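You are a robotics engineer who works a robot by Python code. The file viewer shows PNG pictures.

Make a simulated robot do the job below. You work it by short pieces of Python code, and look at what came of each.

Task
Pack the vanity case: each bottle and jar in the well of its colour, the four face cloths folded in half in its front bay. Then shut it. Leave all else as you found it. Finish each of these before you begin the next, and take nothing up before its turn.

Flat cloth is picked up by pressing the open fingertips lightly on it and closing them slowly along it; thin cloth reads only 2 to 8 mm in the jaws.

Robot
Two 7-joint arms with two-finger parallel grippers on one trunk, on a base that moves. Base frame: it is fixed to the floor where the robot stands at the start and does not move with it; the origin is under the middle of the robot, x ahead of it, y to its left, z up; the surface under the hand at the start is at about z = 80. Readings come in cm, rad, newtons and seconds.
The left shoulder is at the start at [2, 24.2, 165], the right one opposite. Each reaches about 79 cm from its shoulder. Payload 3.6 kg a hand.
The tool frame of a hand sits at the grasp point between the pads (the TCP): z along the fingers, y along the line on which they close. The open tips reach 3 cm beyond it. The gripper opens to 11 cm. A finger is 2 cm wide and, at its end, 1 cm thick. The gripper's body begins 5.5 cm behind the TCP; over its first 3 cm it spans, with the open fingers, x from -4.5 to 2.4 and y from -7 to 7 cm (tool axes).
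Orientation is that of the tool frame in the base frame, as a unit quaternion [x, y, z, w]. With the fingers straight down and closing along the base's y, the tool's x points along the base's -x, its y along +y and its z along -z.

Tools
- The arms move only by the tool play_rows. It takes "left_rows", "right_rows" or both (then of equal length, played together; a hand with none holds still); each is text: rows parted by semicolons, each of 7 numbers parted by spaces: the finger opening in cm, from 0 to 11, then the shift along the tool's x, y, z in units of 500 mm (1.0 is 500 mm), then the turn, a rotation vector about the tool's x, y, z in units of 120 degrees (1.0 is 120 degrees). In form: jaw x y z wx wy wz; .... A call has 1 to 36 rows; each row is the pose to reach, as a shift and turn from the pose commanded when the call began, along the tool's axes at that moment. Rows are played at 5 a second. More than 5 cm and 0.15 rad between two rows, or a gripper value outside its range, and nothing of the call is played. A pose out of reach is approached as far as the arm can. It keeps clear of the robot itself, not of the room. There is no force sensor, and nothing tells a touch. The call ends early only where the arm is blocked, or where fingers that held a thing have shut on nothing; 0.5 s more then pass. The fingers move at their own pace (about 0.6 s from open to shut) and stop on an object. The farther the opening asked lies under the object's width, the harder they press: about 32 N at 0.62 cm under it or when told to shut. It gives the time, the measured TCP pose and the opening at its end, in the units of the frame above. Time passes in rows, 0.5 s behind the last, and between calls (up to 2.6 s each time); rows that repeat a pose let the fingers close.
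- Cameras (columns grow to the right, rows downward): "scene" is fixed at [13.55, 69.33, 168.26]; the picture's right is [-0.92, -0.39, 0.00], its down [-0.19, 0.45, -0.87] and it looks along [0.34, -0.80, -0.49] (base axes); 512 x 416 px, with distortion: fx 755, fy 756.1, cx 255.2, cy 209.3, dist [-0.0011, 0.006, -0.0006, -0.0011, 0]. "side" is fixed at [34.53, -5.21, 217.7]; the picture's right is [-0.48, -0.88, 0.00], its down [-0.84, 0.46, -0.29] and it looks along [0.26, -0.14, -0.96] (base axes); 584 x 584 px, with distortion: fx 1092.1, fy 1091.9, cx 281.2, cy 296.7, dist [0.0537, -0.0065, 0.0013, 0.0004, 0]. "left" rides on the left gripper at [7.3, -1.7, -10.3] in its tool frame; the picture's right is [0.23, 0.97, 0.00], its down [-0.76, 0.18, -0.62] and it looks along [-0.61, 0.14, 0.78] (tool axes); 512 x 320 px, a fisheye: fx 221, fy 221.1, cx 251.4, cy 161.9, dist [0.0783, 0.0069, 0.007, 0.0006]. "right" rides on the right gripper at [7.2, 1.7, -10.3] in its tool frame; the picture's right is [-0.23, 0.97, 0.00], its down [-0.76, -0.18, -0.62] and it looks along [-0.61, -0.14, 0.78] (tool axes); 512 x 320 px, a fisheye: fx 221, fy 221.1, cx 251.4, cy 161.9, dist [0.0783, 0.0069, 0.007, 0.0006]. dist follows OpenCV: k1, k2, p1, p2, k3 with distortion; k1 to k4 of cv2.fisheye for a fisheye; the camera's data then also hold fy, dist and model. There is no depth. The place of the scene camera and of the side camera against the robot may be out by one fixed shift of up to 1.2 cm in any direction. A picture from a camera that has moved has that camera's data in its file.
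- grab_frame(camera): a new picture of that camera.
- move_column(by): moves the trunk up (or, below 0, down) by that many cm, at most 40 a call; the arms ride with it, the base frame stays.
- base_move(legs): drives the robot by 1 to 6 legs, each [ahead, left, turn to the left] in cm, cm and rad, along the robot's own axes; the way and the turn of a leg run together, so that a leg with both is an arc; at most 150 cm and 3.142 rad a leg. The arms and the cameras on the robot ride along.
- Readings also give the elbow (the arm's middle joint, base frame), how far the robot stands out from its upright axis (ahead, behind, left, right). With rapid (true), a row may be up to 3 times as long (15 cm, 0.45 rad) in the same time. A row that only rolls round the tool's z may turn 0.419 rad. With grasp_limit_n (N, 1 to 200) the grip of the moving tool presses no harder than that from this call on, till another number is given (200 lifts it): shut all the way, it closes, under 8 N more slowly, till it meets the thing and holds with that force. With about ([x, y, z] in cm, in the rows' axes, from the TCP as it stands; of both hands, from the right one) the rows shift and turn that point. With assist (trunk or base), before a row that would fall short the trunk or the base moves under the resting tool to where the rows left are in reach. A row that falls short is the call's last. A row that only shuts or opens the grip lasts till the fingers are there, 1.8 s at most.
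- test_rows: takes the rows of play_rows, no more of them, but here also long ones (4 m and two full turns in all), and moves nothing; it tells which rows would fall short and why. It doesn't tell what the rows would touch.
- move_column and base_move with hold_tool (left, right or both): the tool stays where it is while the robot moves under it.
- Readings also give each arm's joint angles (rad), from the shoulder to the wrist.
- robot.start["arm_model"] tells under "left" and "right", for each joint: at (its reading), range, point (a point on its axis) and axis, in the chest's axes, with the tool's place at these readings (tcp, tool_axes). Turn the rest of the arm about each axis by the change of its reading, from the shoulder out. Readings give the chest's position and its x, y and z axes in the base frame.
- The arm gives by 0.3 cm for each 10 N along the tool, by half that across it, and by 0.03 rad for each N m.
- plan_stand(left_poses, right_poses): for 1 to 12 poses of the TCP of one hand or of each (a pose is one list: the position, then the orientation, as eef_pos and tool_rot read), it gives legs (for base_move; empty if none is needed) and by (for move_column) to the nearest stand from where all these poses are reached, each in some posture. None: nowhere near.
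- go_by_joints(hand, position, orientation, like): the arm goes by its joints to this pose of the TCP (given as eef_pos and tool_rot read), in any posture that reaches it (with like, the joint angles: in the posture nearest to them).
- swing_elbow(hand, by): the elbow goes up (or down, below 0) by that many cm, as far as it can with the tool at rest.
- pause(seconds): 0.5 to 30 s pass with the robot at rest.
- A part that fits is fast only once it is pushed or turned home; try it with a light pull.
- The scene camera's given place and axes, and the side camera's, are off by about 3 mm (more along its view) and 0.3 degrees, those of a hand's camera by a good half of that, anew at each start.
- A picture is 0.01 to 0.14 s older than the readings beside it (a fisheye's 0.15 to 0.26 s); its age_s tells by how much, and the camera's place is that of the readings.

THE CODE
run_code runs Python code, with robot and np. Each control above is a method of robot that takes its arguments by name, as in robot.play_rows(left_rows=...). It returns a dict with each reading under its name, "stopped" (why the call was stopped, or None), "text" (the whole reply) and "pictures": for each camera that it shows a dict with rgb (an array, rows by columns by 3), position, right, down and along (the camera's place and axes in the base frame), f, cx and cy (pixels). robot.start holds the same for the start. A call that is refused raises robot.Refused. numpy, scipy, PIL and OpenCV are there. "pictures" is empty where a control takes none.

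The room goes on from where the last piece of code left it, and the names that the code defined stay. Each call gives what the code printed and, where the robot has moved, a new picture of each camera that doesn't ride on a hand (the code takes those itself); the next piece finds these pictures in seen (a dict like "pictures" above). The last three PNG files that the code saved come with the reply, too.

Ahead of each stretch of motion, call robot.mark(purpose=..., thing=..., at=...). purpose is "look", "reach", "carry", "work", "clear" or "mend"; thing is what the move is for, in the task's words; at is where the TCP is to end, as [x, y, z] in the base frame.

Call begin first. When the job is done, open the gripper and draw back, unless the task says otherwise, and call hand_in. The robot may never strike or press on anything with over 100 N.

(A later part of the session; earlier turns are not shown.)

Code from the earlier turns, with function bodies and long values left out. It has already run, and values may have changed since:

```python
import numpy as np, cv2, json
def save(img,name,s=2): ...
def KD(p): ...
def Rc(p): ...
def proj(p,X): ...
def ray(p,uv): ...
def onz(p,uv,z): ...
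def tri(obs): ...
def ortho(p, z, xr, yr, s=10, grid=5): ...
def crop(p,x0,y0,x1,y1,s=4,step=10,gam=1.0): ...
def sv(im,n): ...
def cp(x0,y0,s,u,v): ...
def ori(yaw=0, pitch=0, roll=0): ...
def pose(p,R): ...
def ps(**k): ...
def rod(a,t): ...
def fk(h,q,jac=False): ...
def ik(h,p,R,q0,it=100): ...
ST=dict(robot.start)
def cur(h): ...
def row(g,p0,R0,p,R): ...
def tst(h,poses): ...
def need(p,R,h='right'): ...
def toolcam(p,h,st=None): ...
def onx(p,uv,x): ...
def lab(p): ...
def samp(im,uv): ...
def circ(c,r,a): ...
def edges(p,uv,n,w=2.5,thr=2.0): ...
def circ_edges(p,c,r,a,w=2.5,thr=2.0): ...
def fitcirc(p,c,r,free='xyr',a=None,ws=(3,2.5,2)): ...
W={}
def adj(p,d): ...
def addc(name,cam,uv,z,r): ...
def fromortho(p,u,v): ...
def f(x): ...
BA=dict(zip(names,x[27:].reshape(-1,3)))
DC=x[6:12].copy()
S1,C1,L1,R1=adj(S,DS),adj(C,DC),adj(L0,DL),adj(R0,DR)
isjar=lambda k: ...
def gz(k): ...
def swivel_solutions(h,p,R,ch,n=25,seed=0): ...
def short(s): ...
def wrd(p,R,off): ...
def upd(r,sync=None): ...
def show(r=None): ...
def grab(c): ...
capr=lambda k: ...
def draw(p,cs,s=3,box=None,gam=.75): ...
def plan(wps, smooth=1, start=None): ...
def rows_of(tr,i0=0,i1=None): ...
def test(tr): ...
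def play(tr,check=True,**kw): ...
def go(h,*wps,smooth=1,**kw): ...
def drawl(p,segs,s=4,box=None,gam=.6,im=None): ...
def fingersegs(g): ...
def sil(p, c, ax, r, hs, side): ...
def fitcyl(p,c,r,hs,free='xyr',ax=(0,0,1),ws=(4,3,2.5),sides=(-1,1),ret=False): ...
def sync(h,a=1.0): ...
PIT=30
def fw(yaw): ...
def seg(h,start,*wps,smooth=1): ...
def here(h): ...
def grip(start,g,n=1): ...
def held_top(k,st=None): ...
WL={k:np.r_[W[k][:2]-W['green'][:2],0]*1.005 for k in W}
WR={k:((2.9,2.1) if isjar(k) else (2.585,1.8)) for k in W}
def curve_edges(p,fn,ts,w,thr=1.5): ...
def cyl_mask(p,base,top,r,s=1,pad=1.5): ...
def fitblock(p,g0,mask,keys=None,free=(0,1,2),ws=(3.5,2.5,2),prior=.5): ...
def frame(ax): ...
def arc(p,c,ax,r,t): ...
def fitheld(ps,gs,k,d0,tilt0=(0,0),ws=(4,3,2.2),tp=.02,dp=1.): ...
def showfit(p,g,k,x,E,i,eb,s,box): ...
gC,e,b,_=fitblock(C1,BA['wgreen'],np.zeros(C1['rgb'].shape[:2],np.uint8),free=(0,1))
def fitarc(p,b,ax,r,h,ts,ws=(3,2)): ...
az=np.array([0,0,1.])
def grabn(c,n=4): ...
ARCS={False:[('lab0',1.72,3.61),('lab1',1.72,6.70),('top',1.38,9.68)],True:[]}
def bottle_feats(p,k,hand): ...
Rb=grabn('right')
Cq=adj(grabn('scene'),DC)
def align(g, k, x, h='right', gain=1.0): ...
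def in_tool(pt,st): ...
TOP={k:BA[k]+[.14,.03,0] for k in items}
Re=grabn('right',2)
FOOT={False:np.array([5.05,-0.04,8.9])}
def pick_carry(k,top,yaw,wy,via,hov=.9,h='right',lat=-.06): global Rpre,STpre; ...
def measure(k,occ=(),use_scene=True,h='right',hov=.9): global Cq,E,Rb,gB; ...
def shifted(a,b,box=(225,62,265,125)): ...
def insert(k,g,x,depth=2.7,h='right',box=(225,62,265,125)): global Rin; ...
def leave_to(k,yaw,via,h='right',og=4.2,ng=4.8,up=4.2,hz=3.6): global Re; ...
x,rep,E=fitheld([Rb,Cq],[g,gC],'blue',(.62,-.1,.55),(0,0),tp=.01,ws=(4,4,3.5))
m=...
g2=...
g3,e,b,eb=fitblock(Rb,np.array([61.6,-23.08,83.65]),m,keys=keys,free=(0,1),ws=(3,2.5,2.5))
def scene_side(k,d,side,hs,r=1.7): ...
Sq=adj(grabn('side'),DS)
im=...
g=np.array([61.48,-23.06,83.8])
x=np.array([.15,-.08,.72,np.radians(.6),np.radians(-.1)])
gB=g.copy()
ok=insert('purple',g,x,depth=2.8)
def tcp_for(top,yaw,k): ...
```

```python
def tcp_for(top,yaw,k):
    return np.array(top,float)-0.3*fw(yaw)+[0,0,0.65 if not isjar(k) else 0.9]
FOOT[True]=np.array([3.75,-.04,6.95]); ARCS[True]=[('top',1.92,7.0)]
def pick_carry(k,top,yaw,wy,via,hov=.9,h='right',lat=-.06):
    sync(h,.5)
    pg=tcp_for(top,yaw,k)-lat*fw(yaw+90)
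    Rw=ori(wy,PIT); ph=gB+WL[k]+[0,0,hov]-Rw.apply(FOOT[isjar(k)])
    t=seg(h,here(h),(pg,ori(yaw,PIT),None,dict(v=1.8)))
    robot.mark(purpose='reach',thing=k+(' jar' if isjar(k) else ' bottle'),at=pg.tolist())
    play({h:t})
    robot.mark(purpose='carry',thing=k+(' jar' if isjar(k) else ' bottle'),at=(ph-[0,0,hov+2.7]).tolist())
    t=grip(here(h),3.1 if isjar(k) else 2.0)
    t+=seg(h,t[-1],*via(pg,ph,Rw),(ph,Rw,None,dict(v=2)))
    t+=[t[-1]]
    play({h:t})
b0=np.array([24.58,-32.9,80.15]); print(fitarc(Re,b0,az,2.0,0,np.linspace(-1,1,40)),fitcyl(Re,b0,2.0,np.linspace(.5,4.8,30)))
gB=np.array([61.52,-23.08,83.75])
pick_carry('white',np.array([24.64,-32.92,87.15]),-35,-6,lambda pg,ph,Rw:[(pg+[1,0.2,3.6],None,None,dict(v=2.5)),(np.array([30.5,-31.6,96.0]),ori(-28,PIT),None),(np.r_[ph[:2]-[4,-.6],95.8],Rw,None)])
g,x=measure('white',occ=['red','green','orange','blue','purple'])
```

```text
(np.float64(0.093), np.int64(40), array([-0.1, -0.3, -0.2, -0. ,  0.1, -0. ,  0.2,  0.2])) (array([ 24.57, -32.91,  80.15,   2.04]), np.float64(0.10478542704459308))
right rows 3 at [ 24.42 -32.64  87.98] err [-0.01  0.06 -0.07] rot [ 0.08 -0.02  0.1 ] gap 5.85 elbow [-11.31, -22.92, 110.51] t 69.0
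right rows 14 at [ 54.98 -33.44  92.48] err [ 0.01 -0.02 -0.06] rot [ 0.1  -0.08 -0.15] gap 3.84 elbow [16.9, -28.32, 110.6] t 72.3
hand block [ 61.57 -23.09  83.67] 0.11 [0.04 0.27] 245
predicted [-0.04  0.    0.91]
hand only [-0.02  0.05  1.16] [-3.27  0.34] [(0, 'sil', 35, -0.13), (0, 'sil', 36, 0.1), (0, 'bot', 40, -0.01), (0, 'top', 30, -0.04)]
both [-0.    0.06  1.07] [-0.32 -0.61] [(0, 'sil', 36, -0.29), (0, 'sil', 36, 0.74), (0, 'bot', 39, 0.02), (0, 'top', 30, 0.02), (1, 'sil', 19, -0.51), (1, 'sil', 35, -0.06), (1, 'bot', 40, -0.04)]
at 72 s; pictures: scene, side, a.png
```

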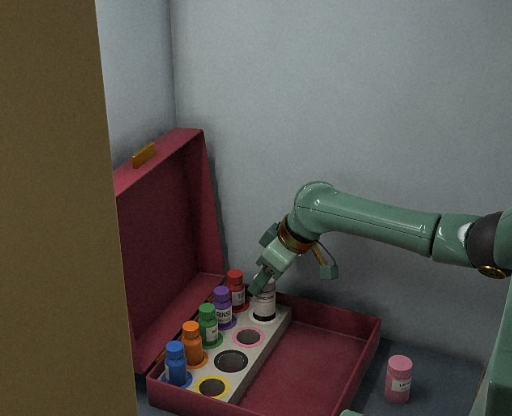

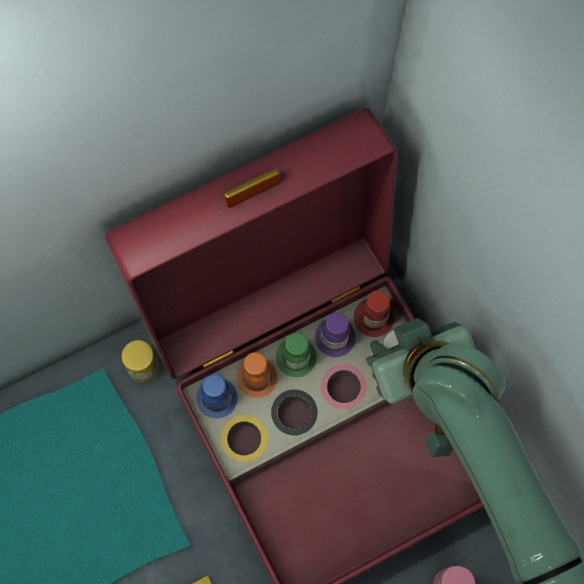

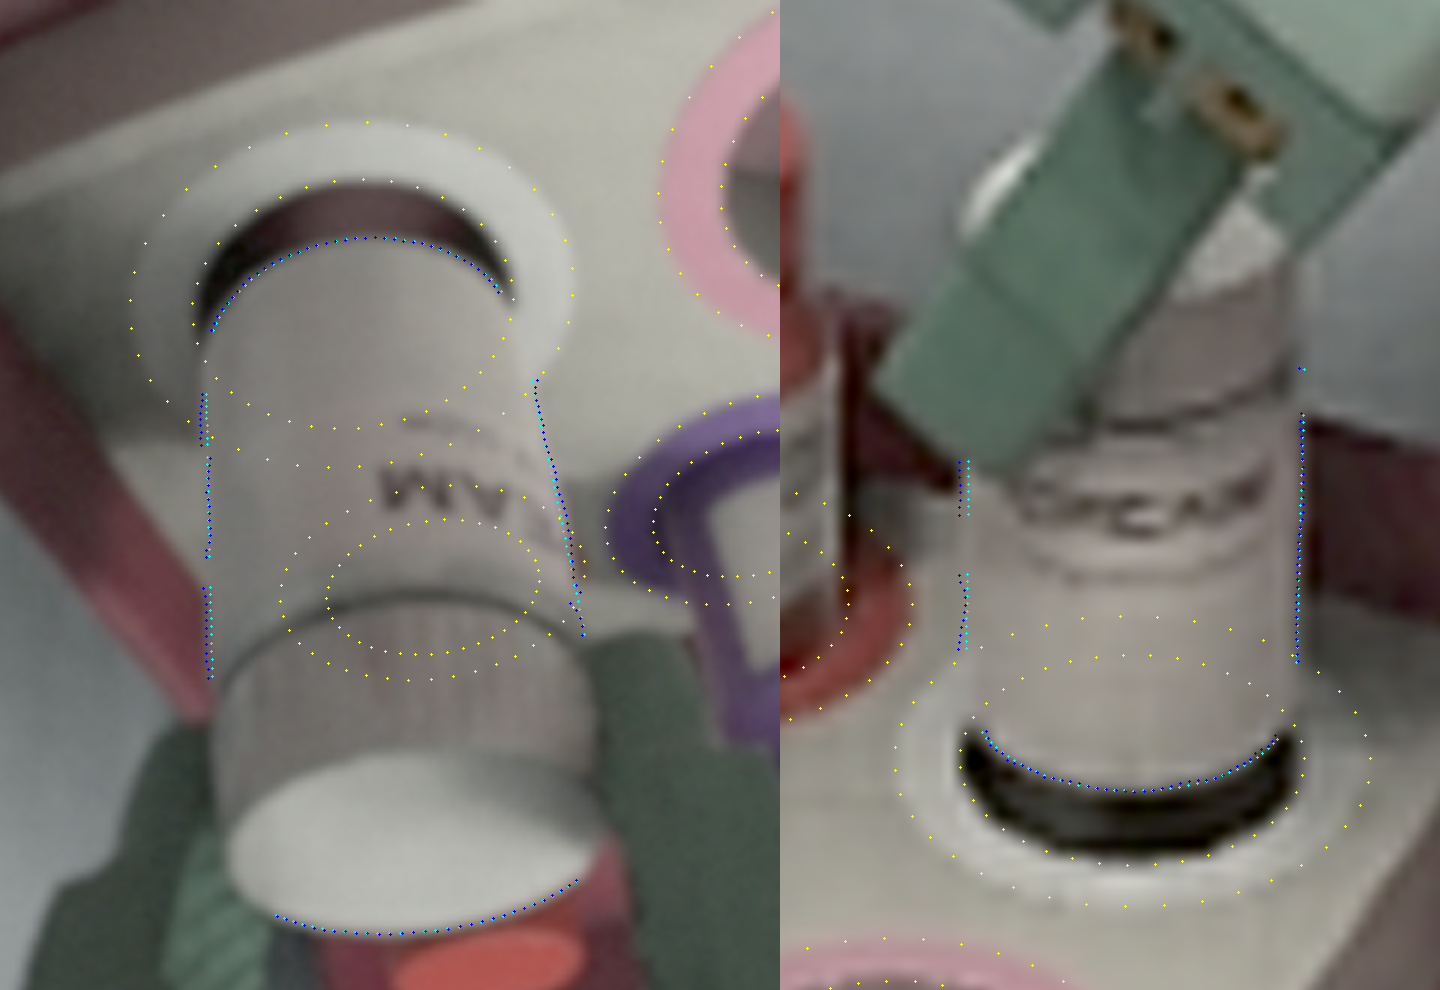

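```python
x=np.array([.02,.05,1.05,0,np.radians(-.3)])
ok=insert('white',g,x,depth=2.7,box=(228,70,268,120))
def leave_to(k,yaw,via,h='right',og=4.2,ng=4.8,up=4.2,hz=3.6):
    p,R,g=here(h); t=grip((p,R,g),og); back=-R.apply([0,0,1]); back[2]=0
    robot.mark(purpose='clear',thing='item in its well',at=(p+back*4+[0,0,up]).tolist()); play({h:t},check=False)
    pg=tcp_for(TOP[k],yaw,k)
    robot.mark(purpose='reach',thing=k+(' jar' if isjar(k) else ' bottle'),at=pg.tolist())
    t=seg(h,here(h),(p+back*4+[0,0,up],None,og,dict(v=2.5)),*via(pg),(pg+[0,0,hz],ori(yaw,PIT),ng,dict(v=2.2)))
    play({h:t})
    global Re
    Re=grabn(h,2); v=fitcirc(Re,TOP[k],capr(k),'xy'); print(k,TOP[k],v)
    sv(draw(Re,[(v[0][:3],capr(k))],3,(60,0,440,200),gam=.6),'a.png')
    return v[0][:3]
if ok: top=leave_to('pink',-10,lambda pg:[(pg+[6,0,5.5],ori(-10,PIT),5.8)],og=4.75,ng=5.8)
```

```text
right rows 7 at [ 54.93 -33.45  88.73] err [-0.02 -0.01 -0.06] rot [-0.03 -0.17 -0.12] gap 3.84 elbow [17.4, -27.12, 109.9] t 74.1
shift in grip (0, 0, 0.94)
right rows 1 at [ 54.95 -33.44  88.72] err [-0.   -0.   -0.07] rot [-0.03 -0.17 -0.12] gap 4.83 elbow [17.4, -27.12, 109.9] t 74.7
right rows 11 at [ 28.29 -25.76  91.66] err [-0.01  0.05  0.01] rot [-0.22 -0.23  0.09] gap 5.81 elbow [-9.5, -27.5, 112.61] t 77.4
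pink [ 28.6  -25.86  87.15] (array([ 28.56, -25.8 ,  87.15,   1.92]), np.float64(0.30917262613290786), 67)
at 77 s; pictures: scene, side, b.png, a.png
```

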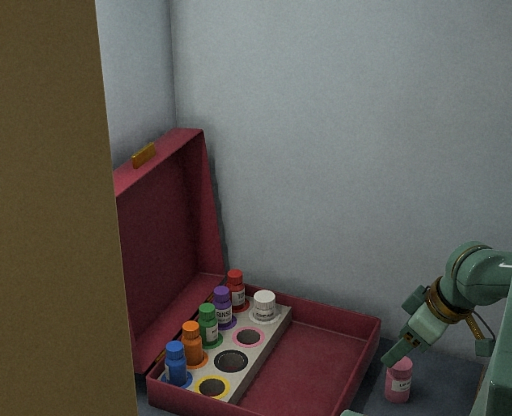

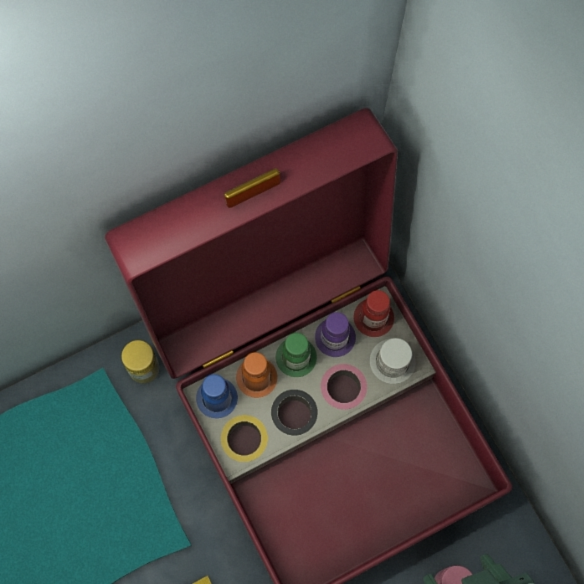

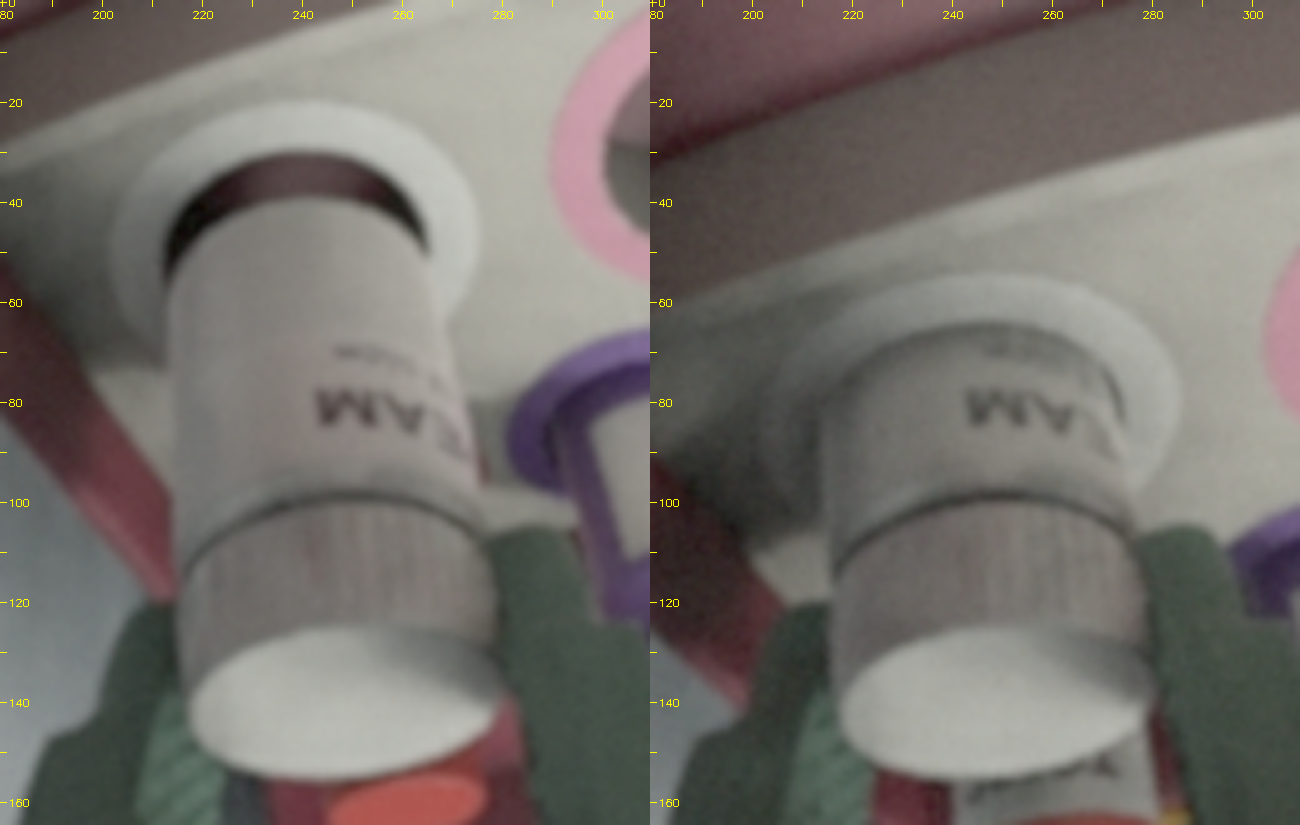

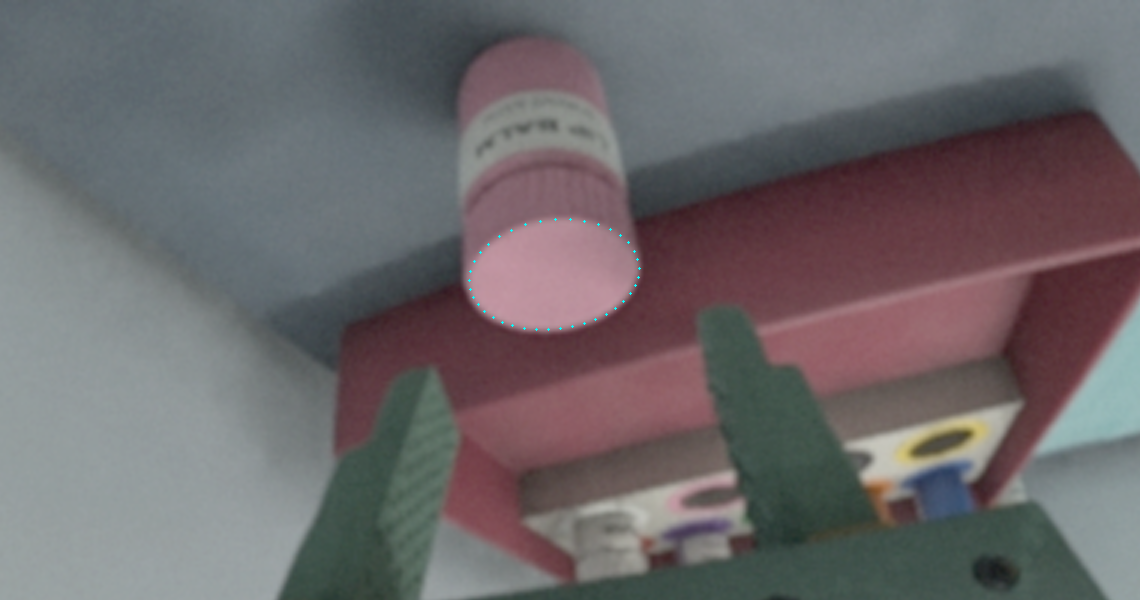

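```python
pick_carry('pink',np.array([28.58,-25.82,87.15]),-10,0,lambda pg,ph,Rw:[(pg+[.5,0,4],None,None,dict(v=2.5)),(np.array([31.2,-25.8,96.0]),None,None),(np.r_[ph[:2]-[4,0],95.8],Rw,None)])
g,x=measure('pink',occ=['red','green','orange','blue','purple','white'])
```

```text
right rows 4 at [ 28.29 -25.7   87.99] err [-0.    0.01 -0.06] rot [-0.21 -0.12  0.09] gap 5.81 elbow [-8.99, -26.41, 111.39] t 78.4
right rows 14 at [ 55.22 -26.53  92.42] err [ 0.06 -0.1  -0.05] rot [ 0.14  0.09 -0.08] gap 3.84 elbow [16.81, -27.09, 109.5] t 81.6
hand block [ 61.91 -23.17  83.46] 0.15 [0.23 0.01] 291
predicted [-0.29  0.    1.06]
hand only [-0.2  -0.03  1.36] [-5.87  1.28] [(0, 'sil', 32, 0.05), (0, 'sil', 35, -0.06), (0, 'bot', 40, 0.01), (0, 'top', 30, -0.01)]
both [-0.21 -0.03  1.37] [-6.14  1.32] [(0, 'sil', 33, 0.11), (0, 'sil', 34, -0.09), (0, 'bot', 40, -0.02), (0, 'top', 30, 0.0), (1, 'sil', 2, 0.02), (1, 'sil', 15, 0.09), (1, 'bot', 12, 0.19)]
at 82 s; pictures: scene, side, a.png
```

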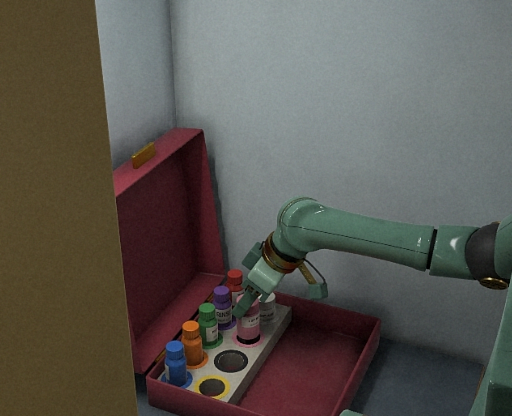

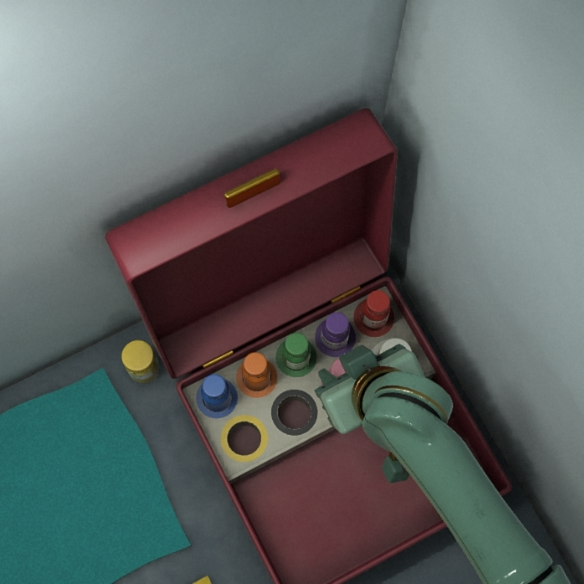

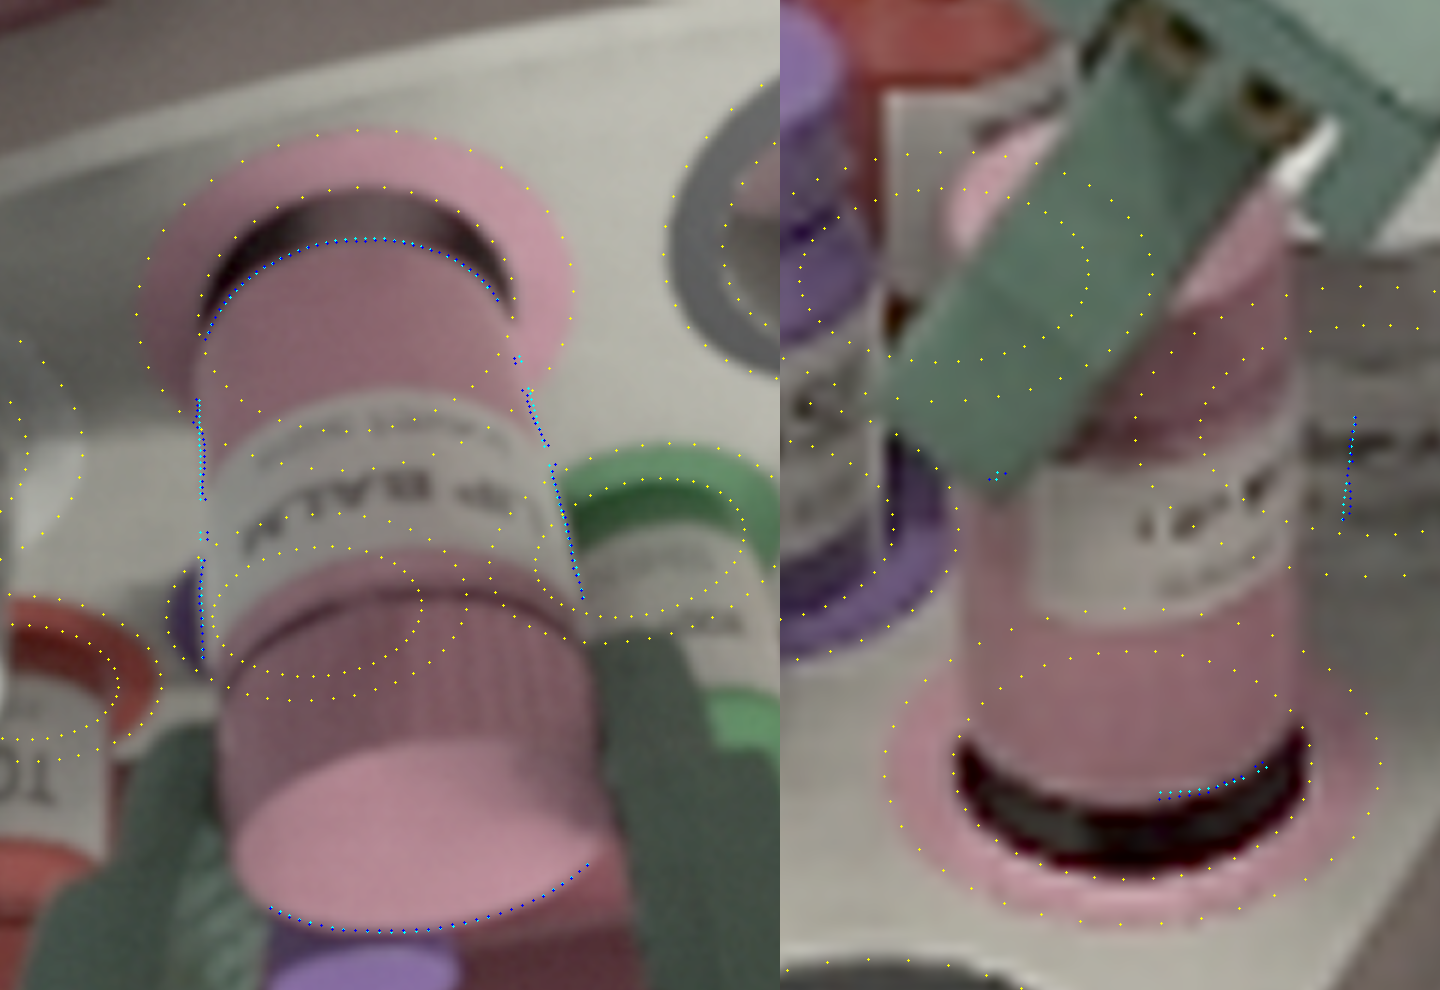

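```python
def bottle_feats(p,k,hand):
    r=2.0 if isjar(k) else 1.7
    F=[]
    for s in(-1,1): F.append(('sil',lambda b,ax,t,s=s:sil(p,b,ax,r+(.02 if hand else 0),t,s),np.linspace(.4,2.6,30)))
    F.append(('bot',lambda b,ax,t:arc(p,b,ax,r,t),np.linspace(-1.25,1.25,50)))
    return F
def measure(k,occ=(),h='right',new=True,g0=None,hc='right'):
    global gB,Rb,Cq,E
    if new: Rb=grabn(h); Cq=adj(grabn('scene'),DC)
    p,R=cur(h); foot=p+R.apply(FOOT[isjar(k)]); H=7.1 if isjar(k) else 9.8
    g0=gB if g0 is None else g0
    m=cyl_mask(Rb,foot,foot+[0,0,H],2.05 if isjar(k) else 1.75,pad=1)
    for o in occ: m|=cyl_mask(Rb,g0+WL[o],g0+WL[o]+[0,0,4.4 if isjar(o) else 7.1],2.05 if isjar(o) else 1.75,pad=1)
    keys=[o for o in W if np.linalg.norm(WL[o]-WL[k])<12]
    g,e,b,eb=fitblock(Rb,g0,m,keys=keys,ws=(4,3,2.5)); print('hand block',g,round(e,2),b,len(eb))
    d0=foot-g-WL[k]; print('predicted',d0)
    x,rep,E=fitheld([Rb,Cq],[g,gC],k,d0*[.5,1,1],tp=.002,ws=(4,4,3)); print('both',x[:3],np.degrees(x[3:]),rep)
    u=proj(Cq,gC+WL[k])[0].astype(int)
    a=showfit(Rb,g,k,x,E,0,eb,6,(160,0,330,165)); c=showfit(Cq,gC,k,x,E,1,None,15,(u[0]-22,max(0,min(u[1]+16,416)-66),u[0]+22,min(u[1]+16,416)))
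    sv(np.hstack([a,c]),'a.png')
    return g,x
gB=np.array([61.57,-23.1,83.68])
g,x=measure('pink',occ=['red','green','orange','blue','purple','white'],new=False)
```

```text
hand block [ 61.91 -23.17  83.46] 0.16 [0.2 0.1] 347
predicted [-0.29  0.    1.07]
both [-0.05 -0.07  0.86] [4.04 0.02] [(0, 'sil', 25, -0.07), (0, 'sil', 28, 0.21), (0, 'bot', 48, 0.12), (1, 'sil', 27, -0.06), (1, 'sil', 30, -0.38), (1, 'bot', 48, -0.36)]
at 82 s; pictures: a.png
```

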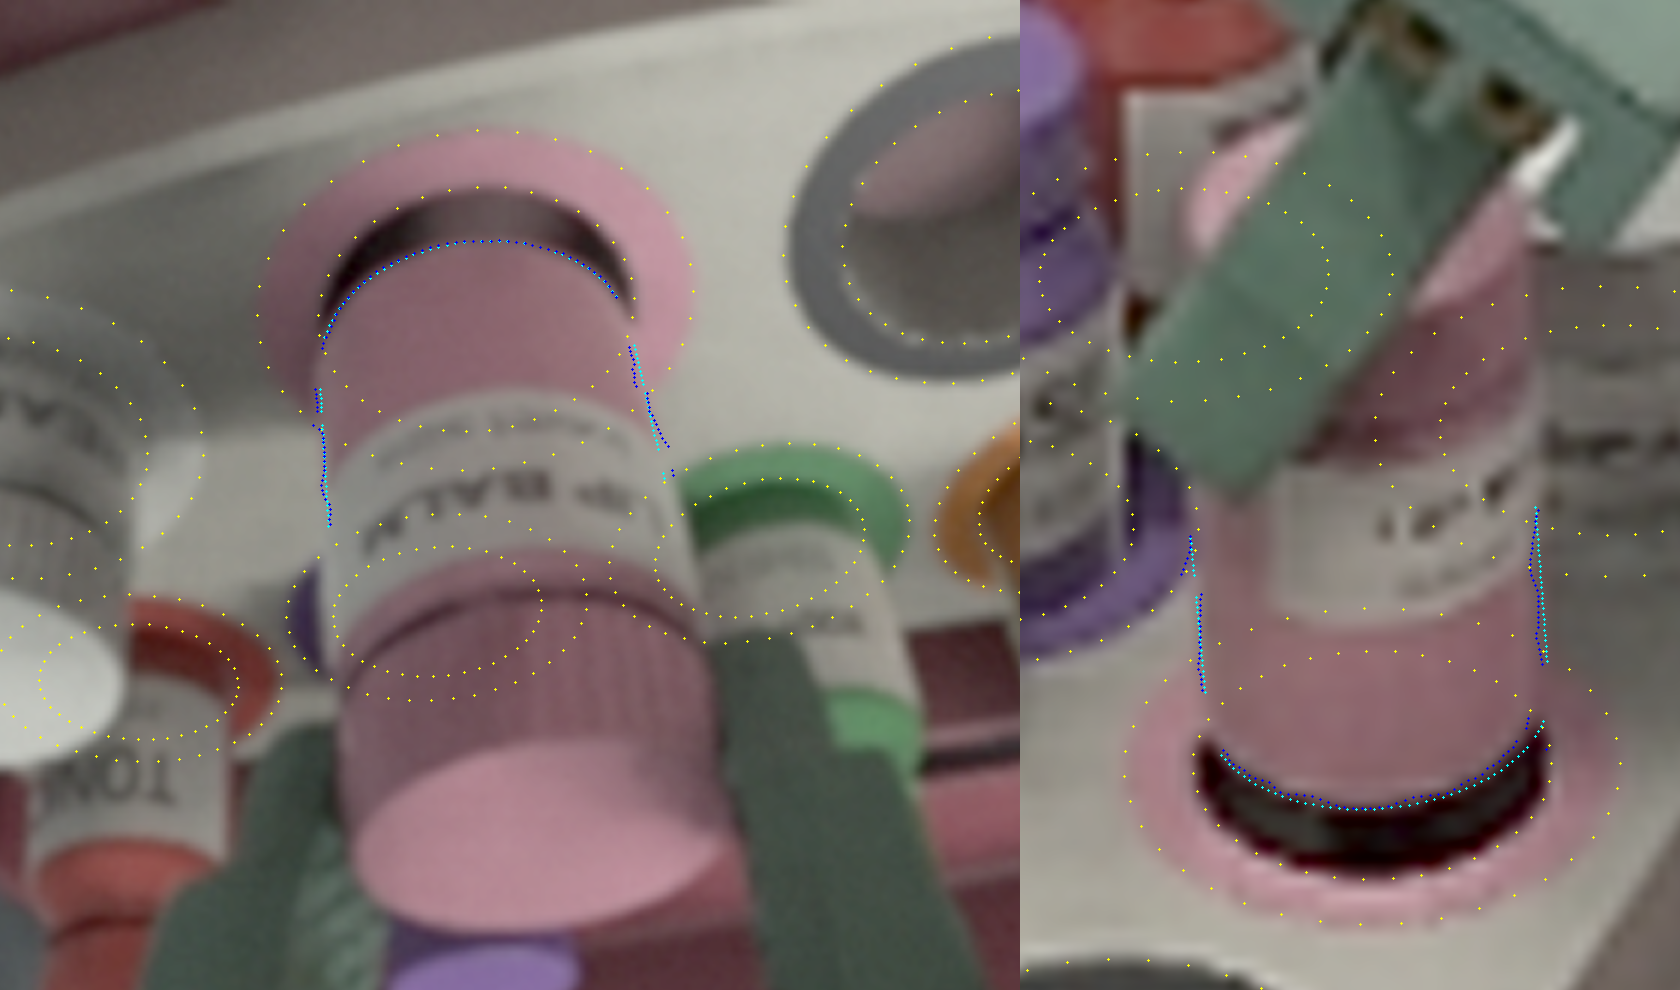

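```python
x=np.array([0.0,-.06,.9,0,0])
ok=insert('pink',g,x,depth=2.75,box=(228,70,268,120))
TOP['black']=np.array([24.3,-9.7,87.15])
if ok: top=leave_to('black',20,lambda pg:[(pg+[6,-2,5.5],ori(15,PIT),5.8)],og=4.9,ng=5.8)
```

```text
right rows 7 at [ 55.18 -26.38  88.72] err [ 0.02 -0.01 -0.1 ] rot [ 0.14  0.09 -0.08] gap 3.84 elbow [17.0, -25.91, 108.79] t 83.3
shift in grip (0, 0, 0.95)
right rows 1 at [ 55.2  -26.39  88.71] err [ 0.04 -0.02 -0.11] rot [ 0.14  0.09 -0.08] gap 4.86 elbow [17.0, -25.91, 108.79] t 83.9
right rows 13 at [24.1  -9.73 91.7 ] err [0.08 0.07 0.05] rot [-0.18  0.09 -0.26] gap 5.85 elbow [-8.8, -28.29, 112.91] t 86.9
black [24.3  -9.7  87.15] (array([24.32, -9.66, 87.15,  1.92]), np.float64(0.14795998472781113), 59)
at 87 s; pictures: scene, side, b.png, a.png
```

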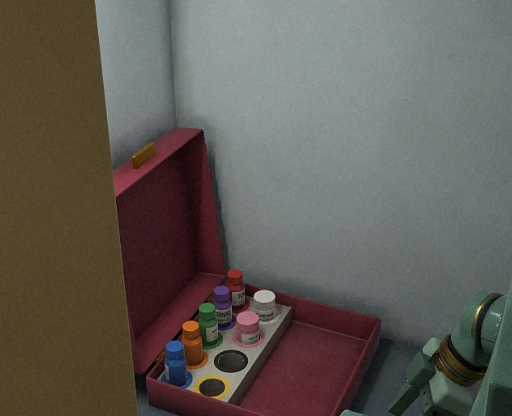

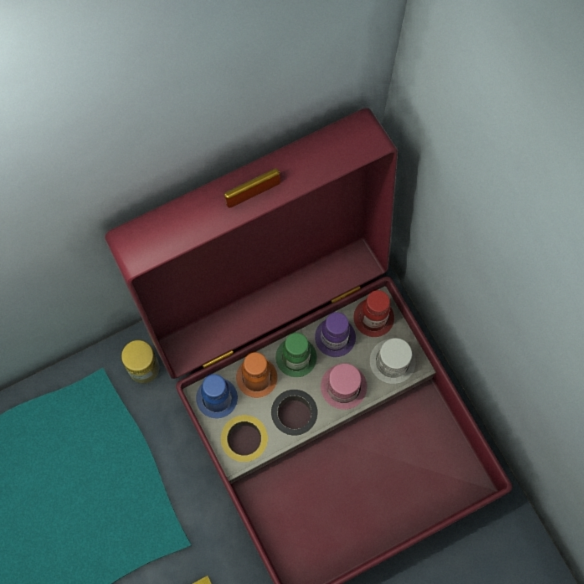

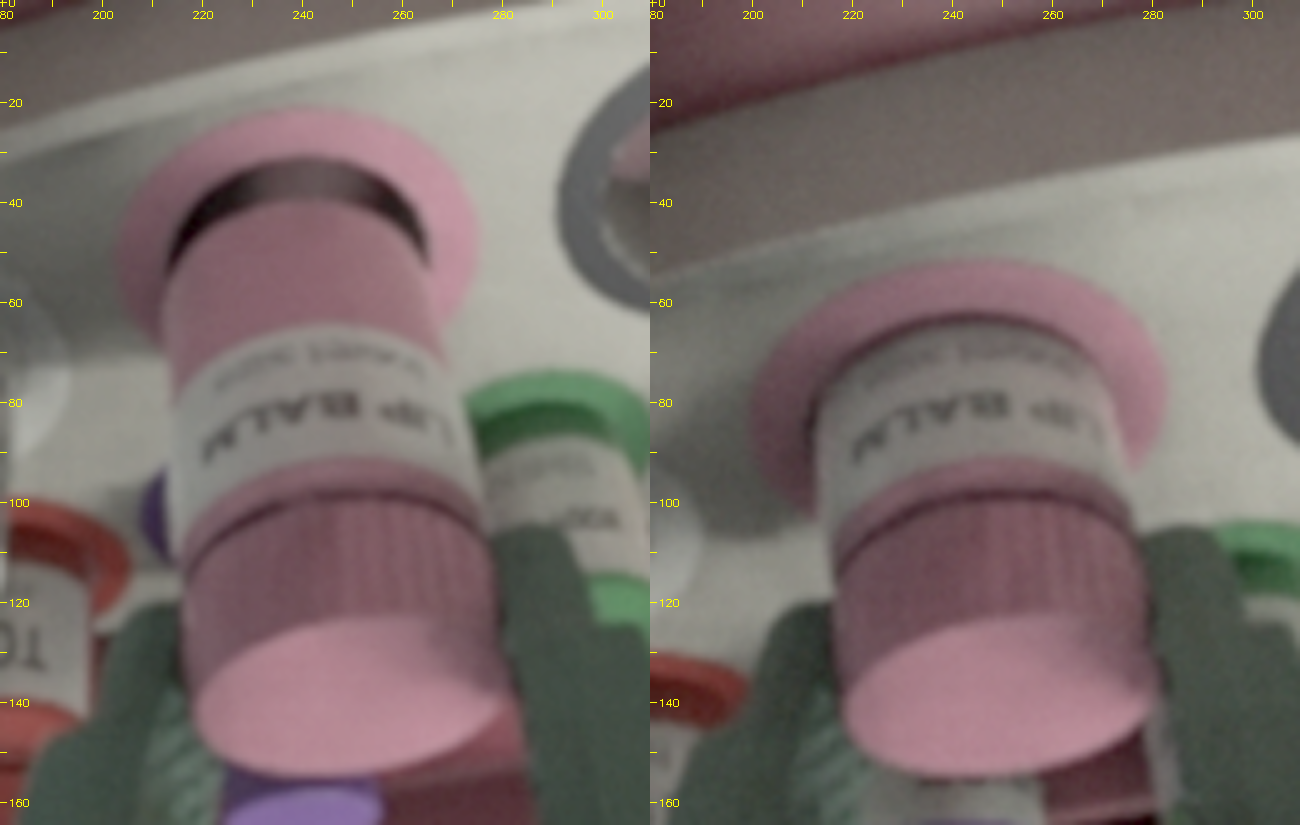

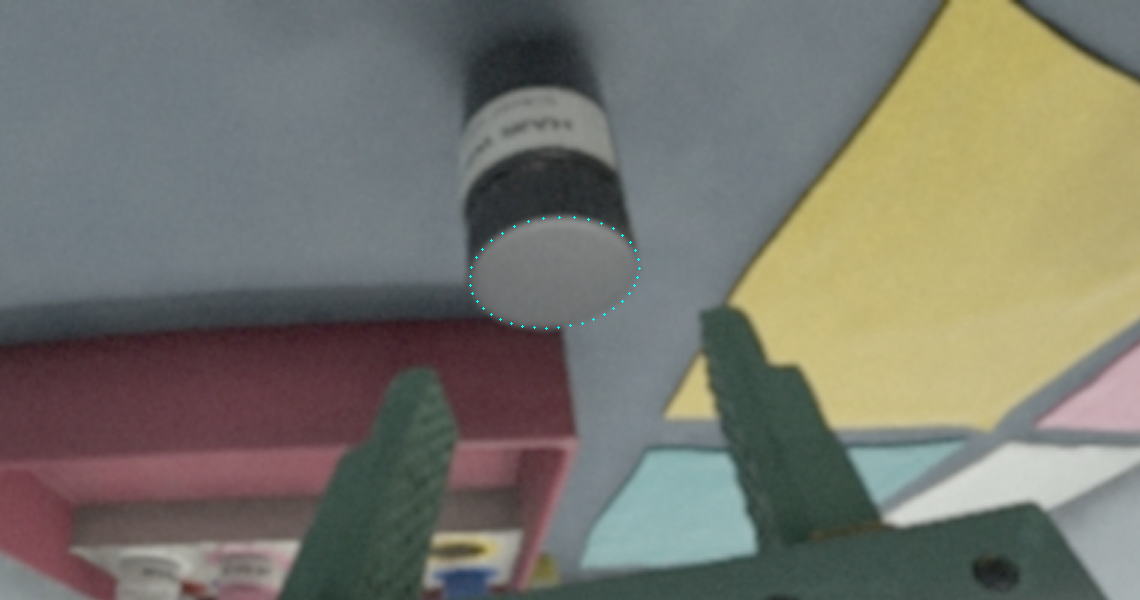

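```python
pick_carry('black',np.array([24.35,-9.67,87.13]),20,0,lambda pg,ph,Rw:[(pg+[1.5,-.3,3.6],None,None,dict(v=2.5)),(np.array([30.5,-11.5,96.0]),None,None),(np.r_[ph[:2]-[4,-.6],95.8],Rw,None)])
g,x=measure('black',occ=['red','green','orange','blue','purple','white','pink'])
```

```text
right rows 4 at [24.05 -9.68 87.95] err [ 0.    0.04 -0.08] rot [-0.07  0.11 -0.23] gap 5.85 elbow [-8.68, -27.3, 111.89] t 88.2
right rows 15 at [ 55.33 -19.45  92.42] err [ 0.03 -0.03 -0.05] rot [ 0.22 -0.27  0.06] gap 3.88 elbow [17.2, -24.52, 108.01] t 91.7
hand block [ 61.5  -23.12  83.71] 0.16 [0.15 0.31] 459
predicted [0.13 0.03 0.81]
both [ 0.27 -0.09  0.97] [-0.    0.01] [(0, 'sil', 26, 0.3), (0, 'sil', 27, -0.4), (0, 'bot', 44, -0.06), (1, 'sil', 30, 0.38), (1, 'sil', 25, -0.41), (1, 'bot', 47, 0.14)]
at 92 s; pictures: scene, side, a.png
```

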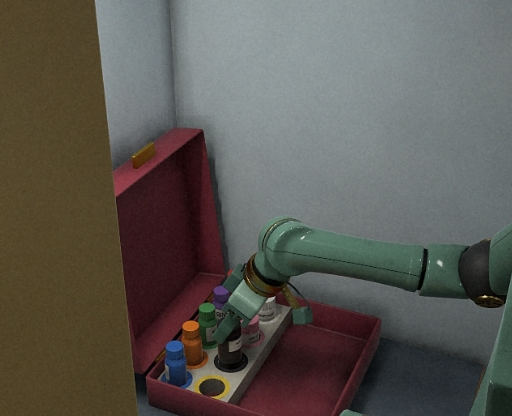

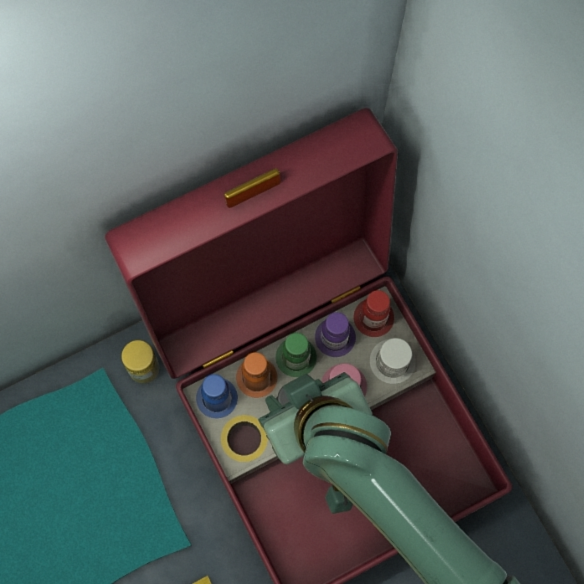

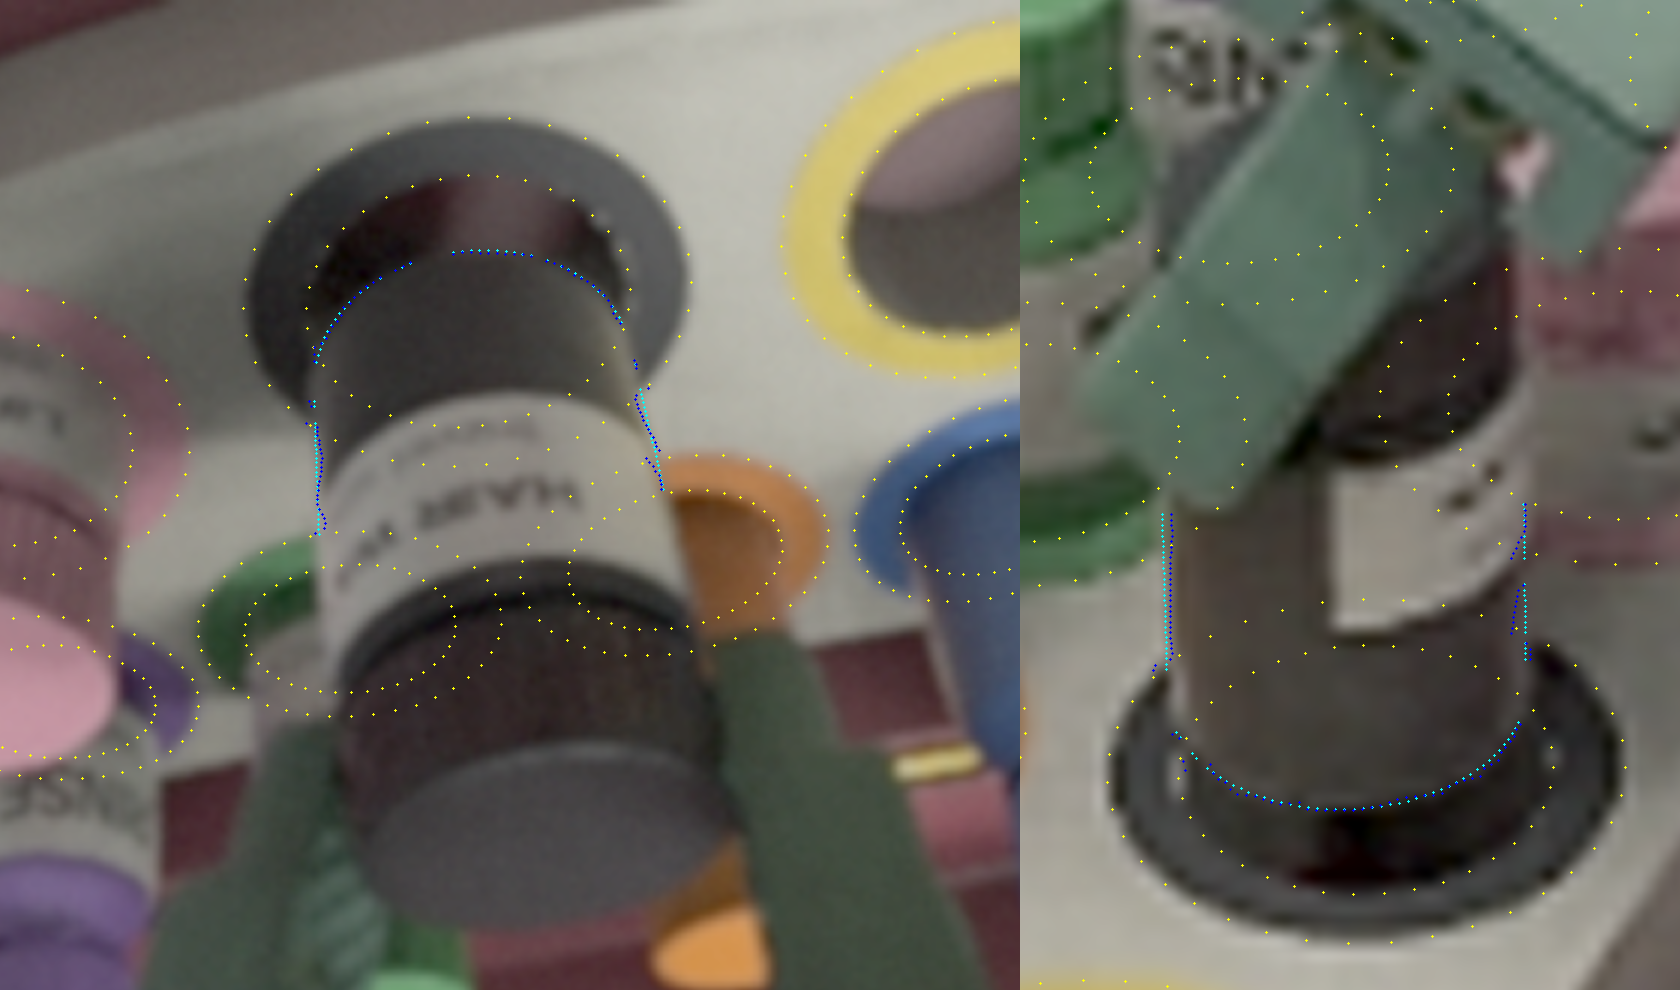

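```python
x=np.array([.26,-.08,.95,0,0])
ok=insert('black',g,x,depth=2.75,box=(228,70,268,120))
if ok:
    p,R,gg=here('right')
    robot.mark(purpose='clear',thing='black jar',at=(p+[-2,0,4.5]).tolist()); play({'right':grip((p,R,gg),4.9)},check=False)
    robot.mark(purpose='reach',thing='yellow jar',at=[70.3,-4.6,87.5])
    go('right',(p+[-2,0,4.5],None,4.9,dict(v=2.5)),((52,-6,97),ori(-35,PIT),5.4))
    Re=grabn('right',2); sv(draw(Re,[(BA['yellow'],1.92)],2),'a.png')
print(ST['stands out'],ST['right_joint angles'])
```

```text
right rows 7 at [ 55.1  -19.35  88.65] err [ 0.06 -0.01 -0.12] rot [ 0.22 -0.27  0.06] gap 3.88 elbow [17.01, -23.7, 107.4] t 93.4
shift in grip (0, 0, 0.95)
right rows 1 at [ 55.12 -19.35  88.64] err [ 0.08 -0.01 -0.13] rot [0.11 0.34 0.03] gap 4.86 elbow [17.12, -23.6, 107.42] t 93.9
right rows 8 at [51.98 -6.03 96.95] err [-0.02 -0.03 -0.05] rot [ 0.36 -0.14 -0.19] gap 5.47 elbow [18.22, -9.82, 104.11] t 96.1
[54.0, 29.0, 34.0, 30.0] [0.367, 0.047, -0.323, 1.707, 0.417, -2.046, 1.548]
at 96 s; pictures: scene, side, b.png, a.png
```

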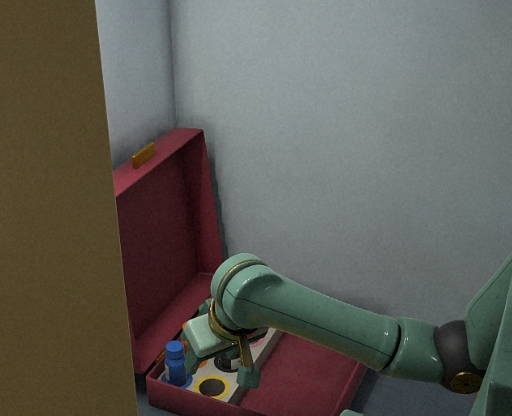

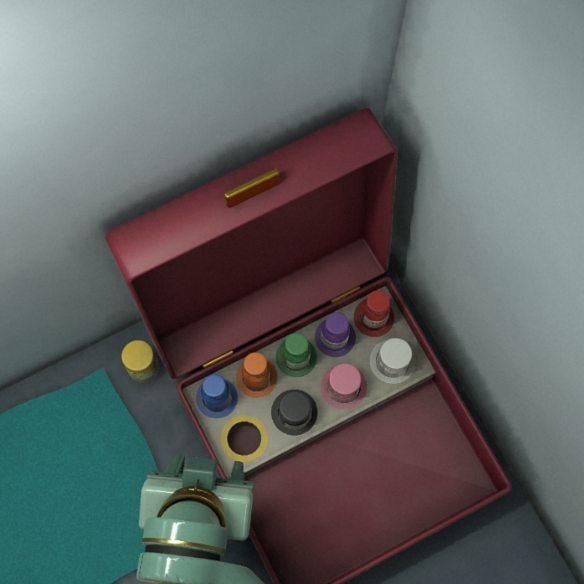

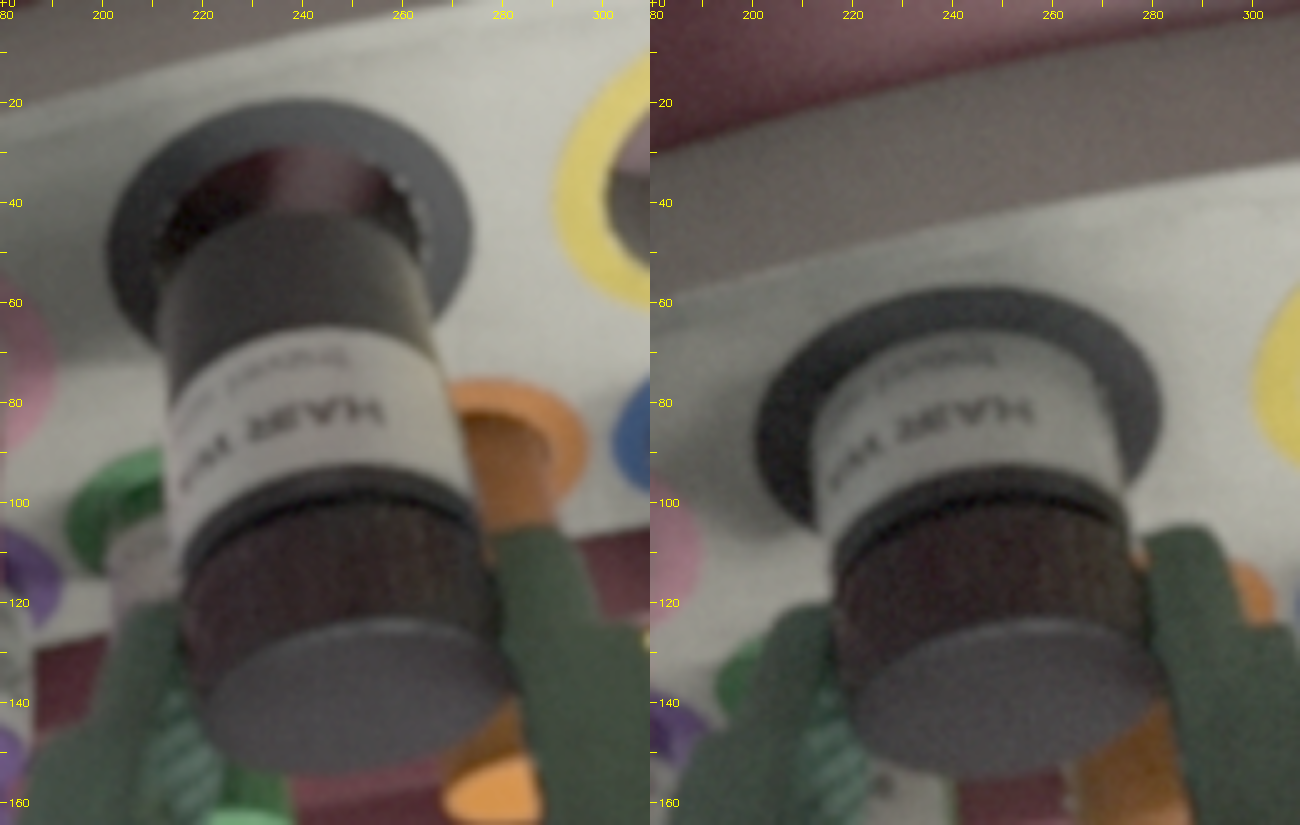

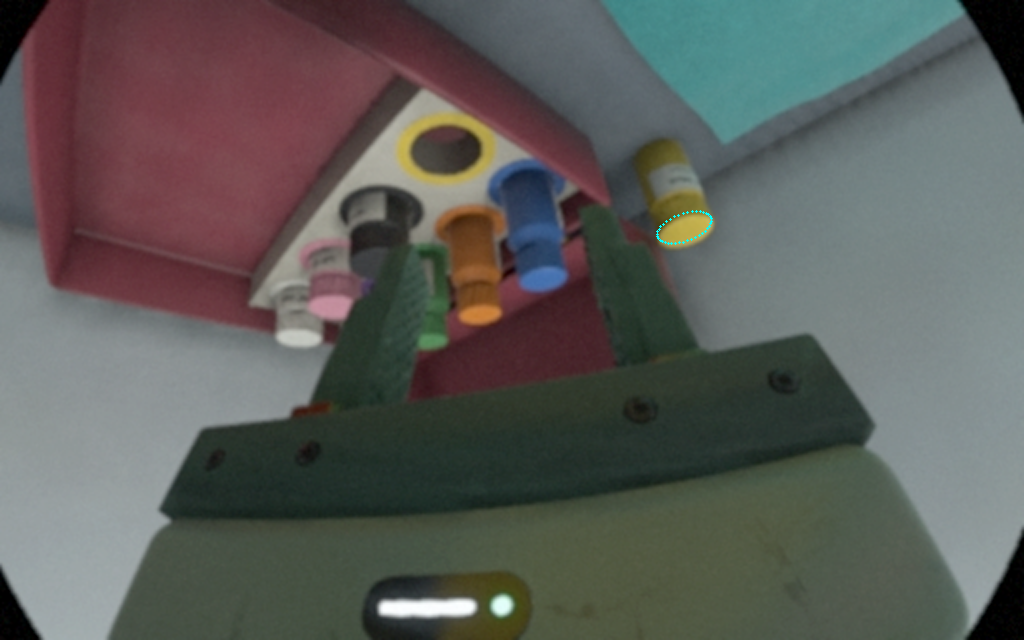

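```python
sync('left')
tr=plan([dict(left=((24,36,95),ori(-50,28),6)),dict(left=((13,43,90),ori(-90,25),4))])
print(test(tr))
robot.mark(purpose='look',thing='gap between trunk and table, before bowing for the yellow jar',at=[13,43,90])
play(tr)
Lk=grabn('left',3); print(Lk['position'],ST['stands out'])
im=drawl(Lk,[((16.6,-40,80),(16.6,57,80)),((2.1,14.9,0),(2.1,14.9,130))],s=2,gam=.6)
sv(im,'a.png')
```

```text
every row is in reach
left rows 14 at [12.96 43.04 90.09] err [-0.04  0.04  0.09] rot [ 0.17  0.14 -0.11] gap 3.91 elbow [6.6, 69.98, 127.91] t 100.1
[11.43 53.99 96.45] [54.0, 29.0, 62.0, 30.0]
at 100 s; pictures: scene, side, a.png
```

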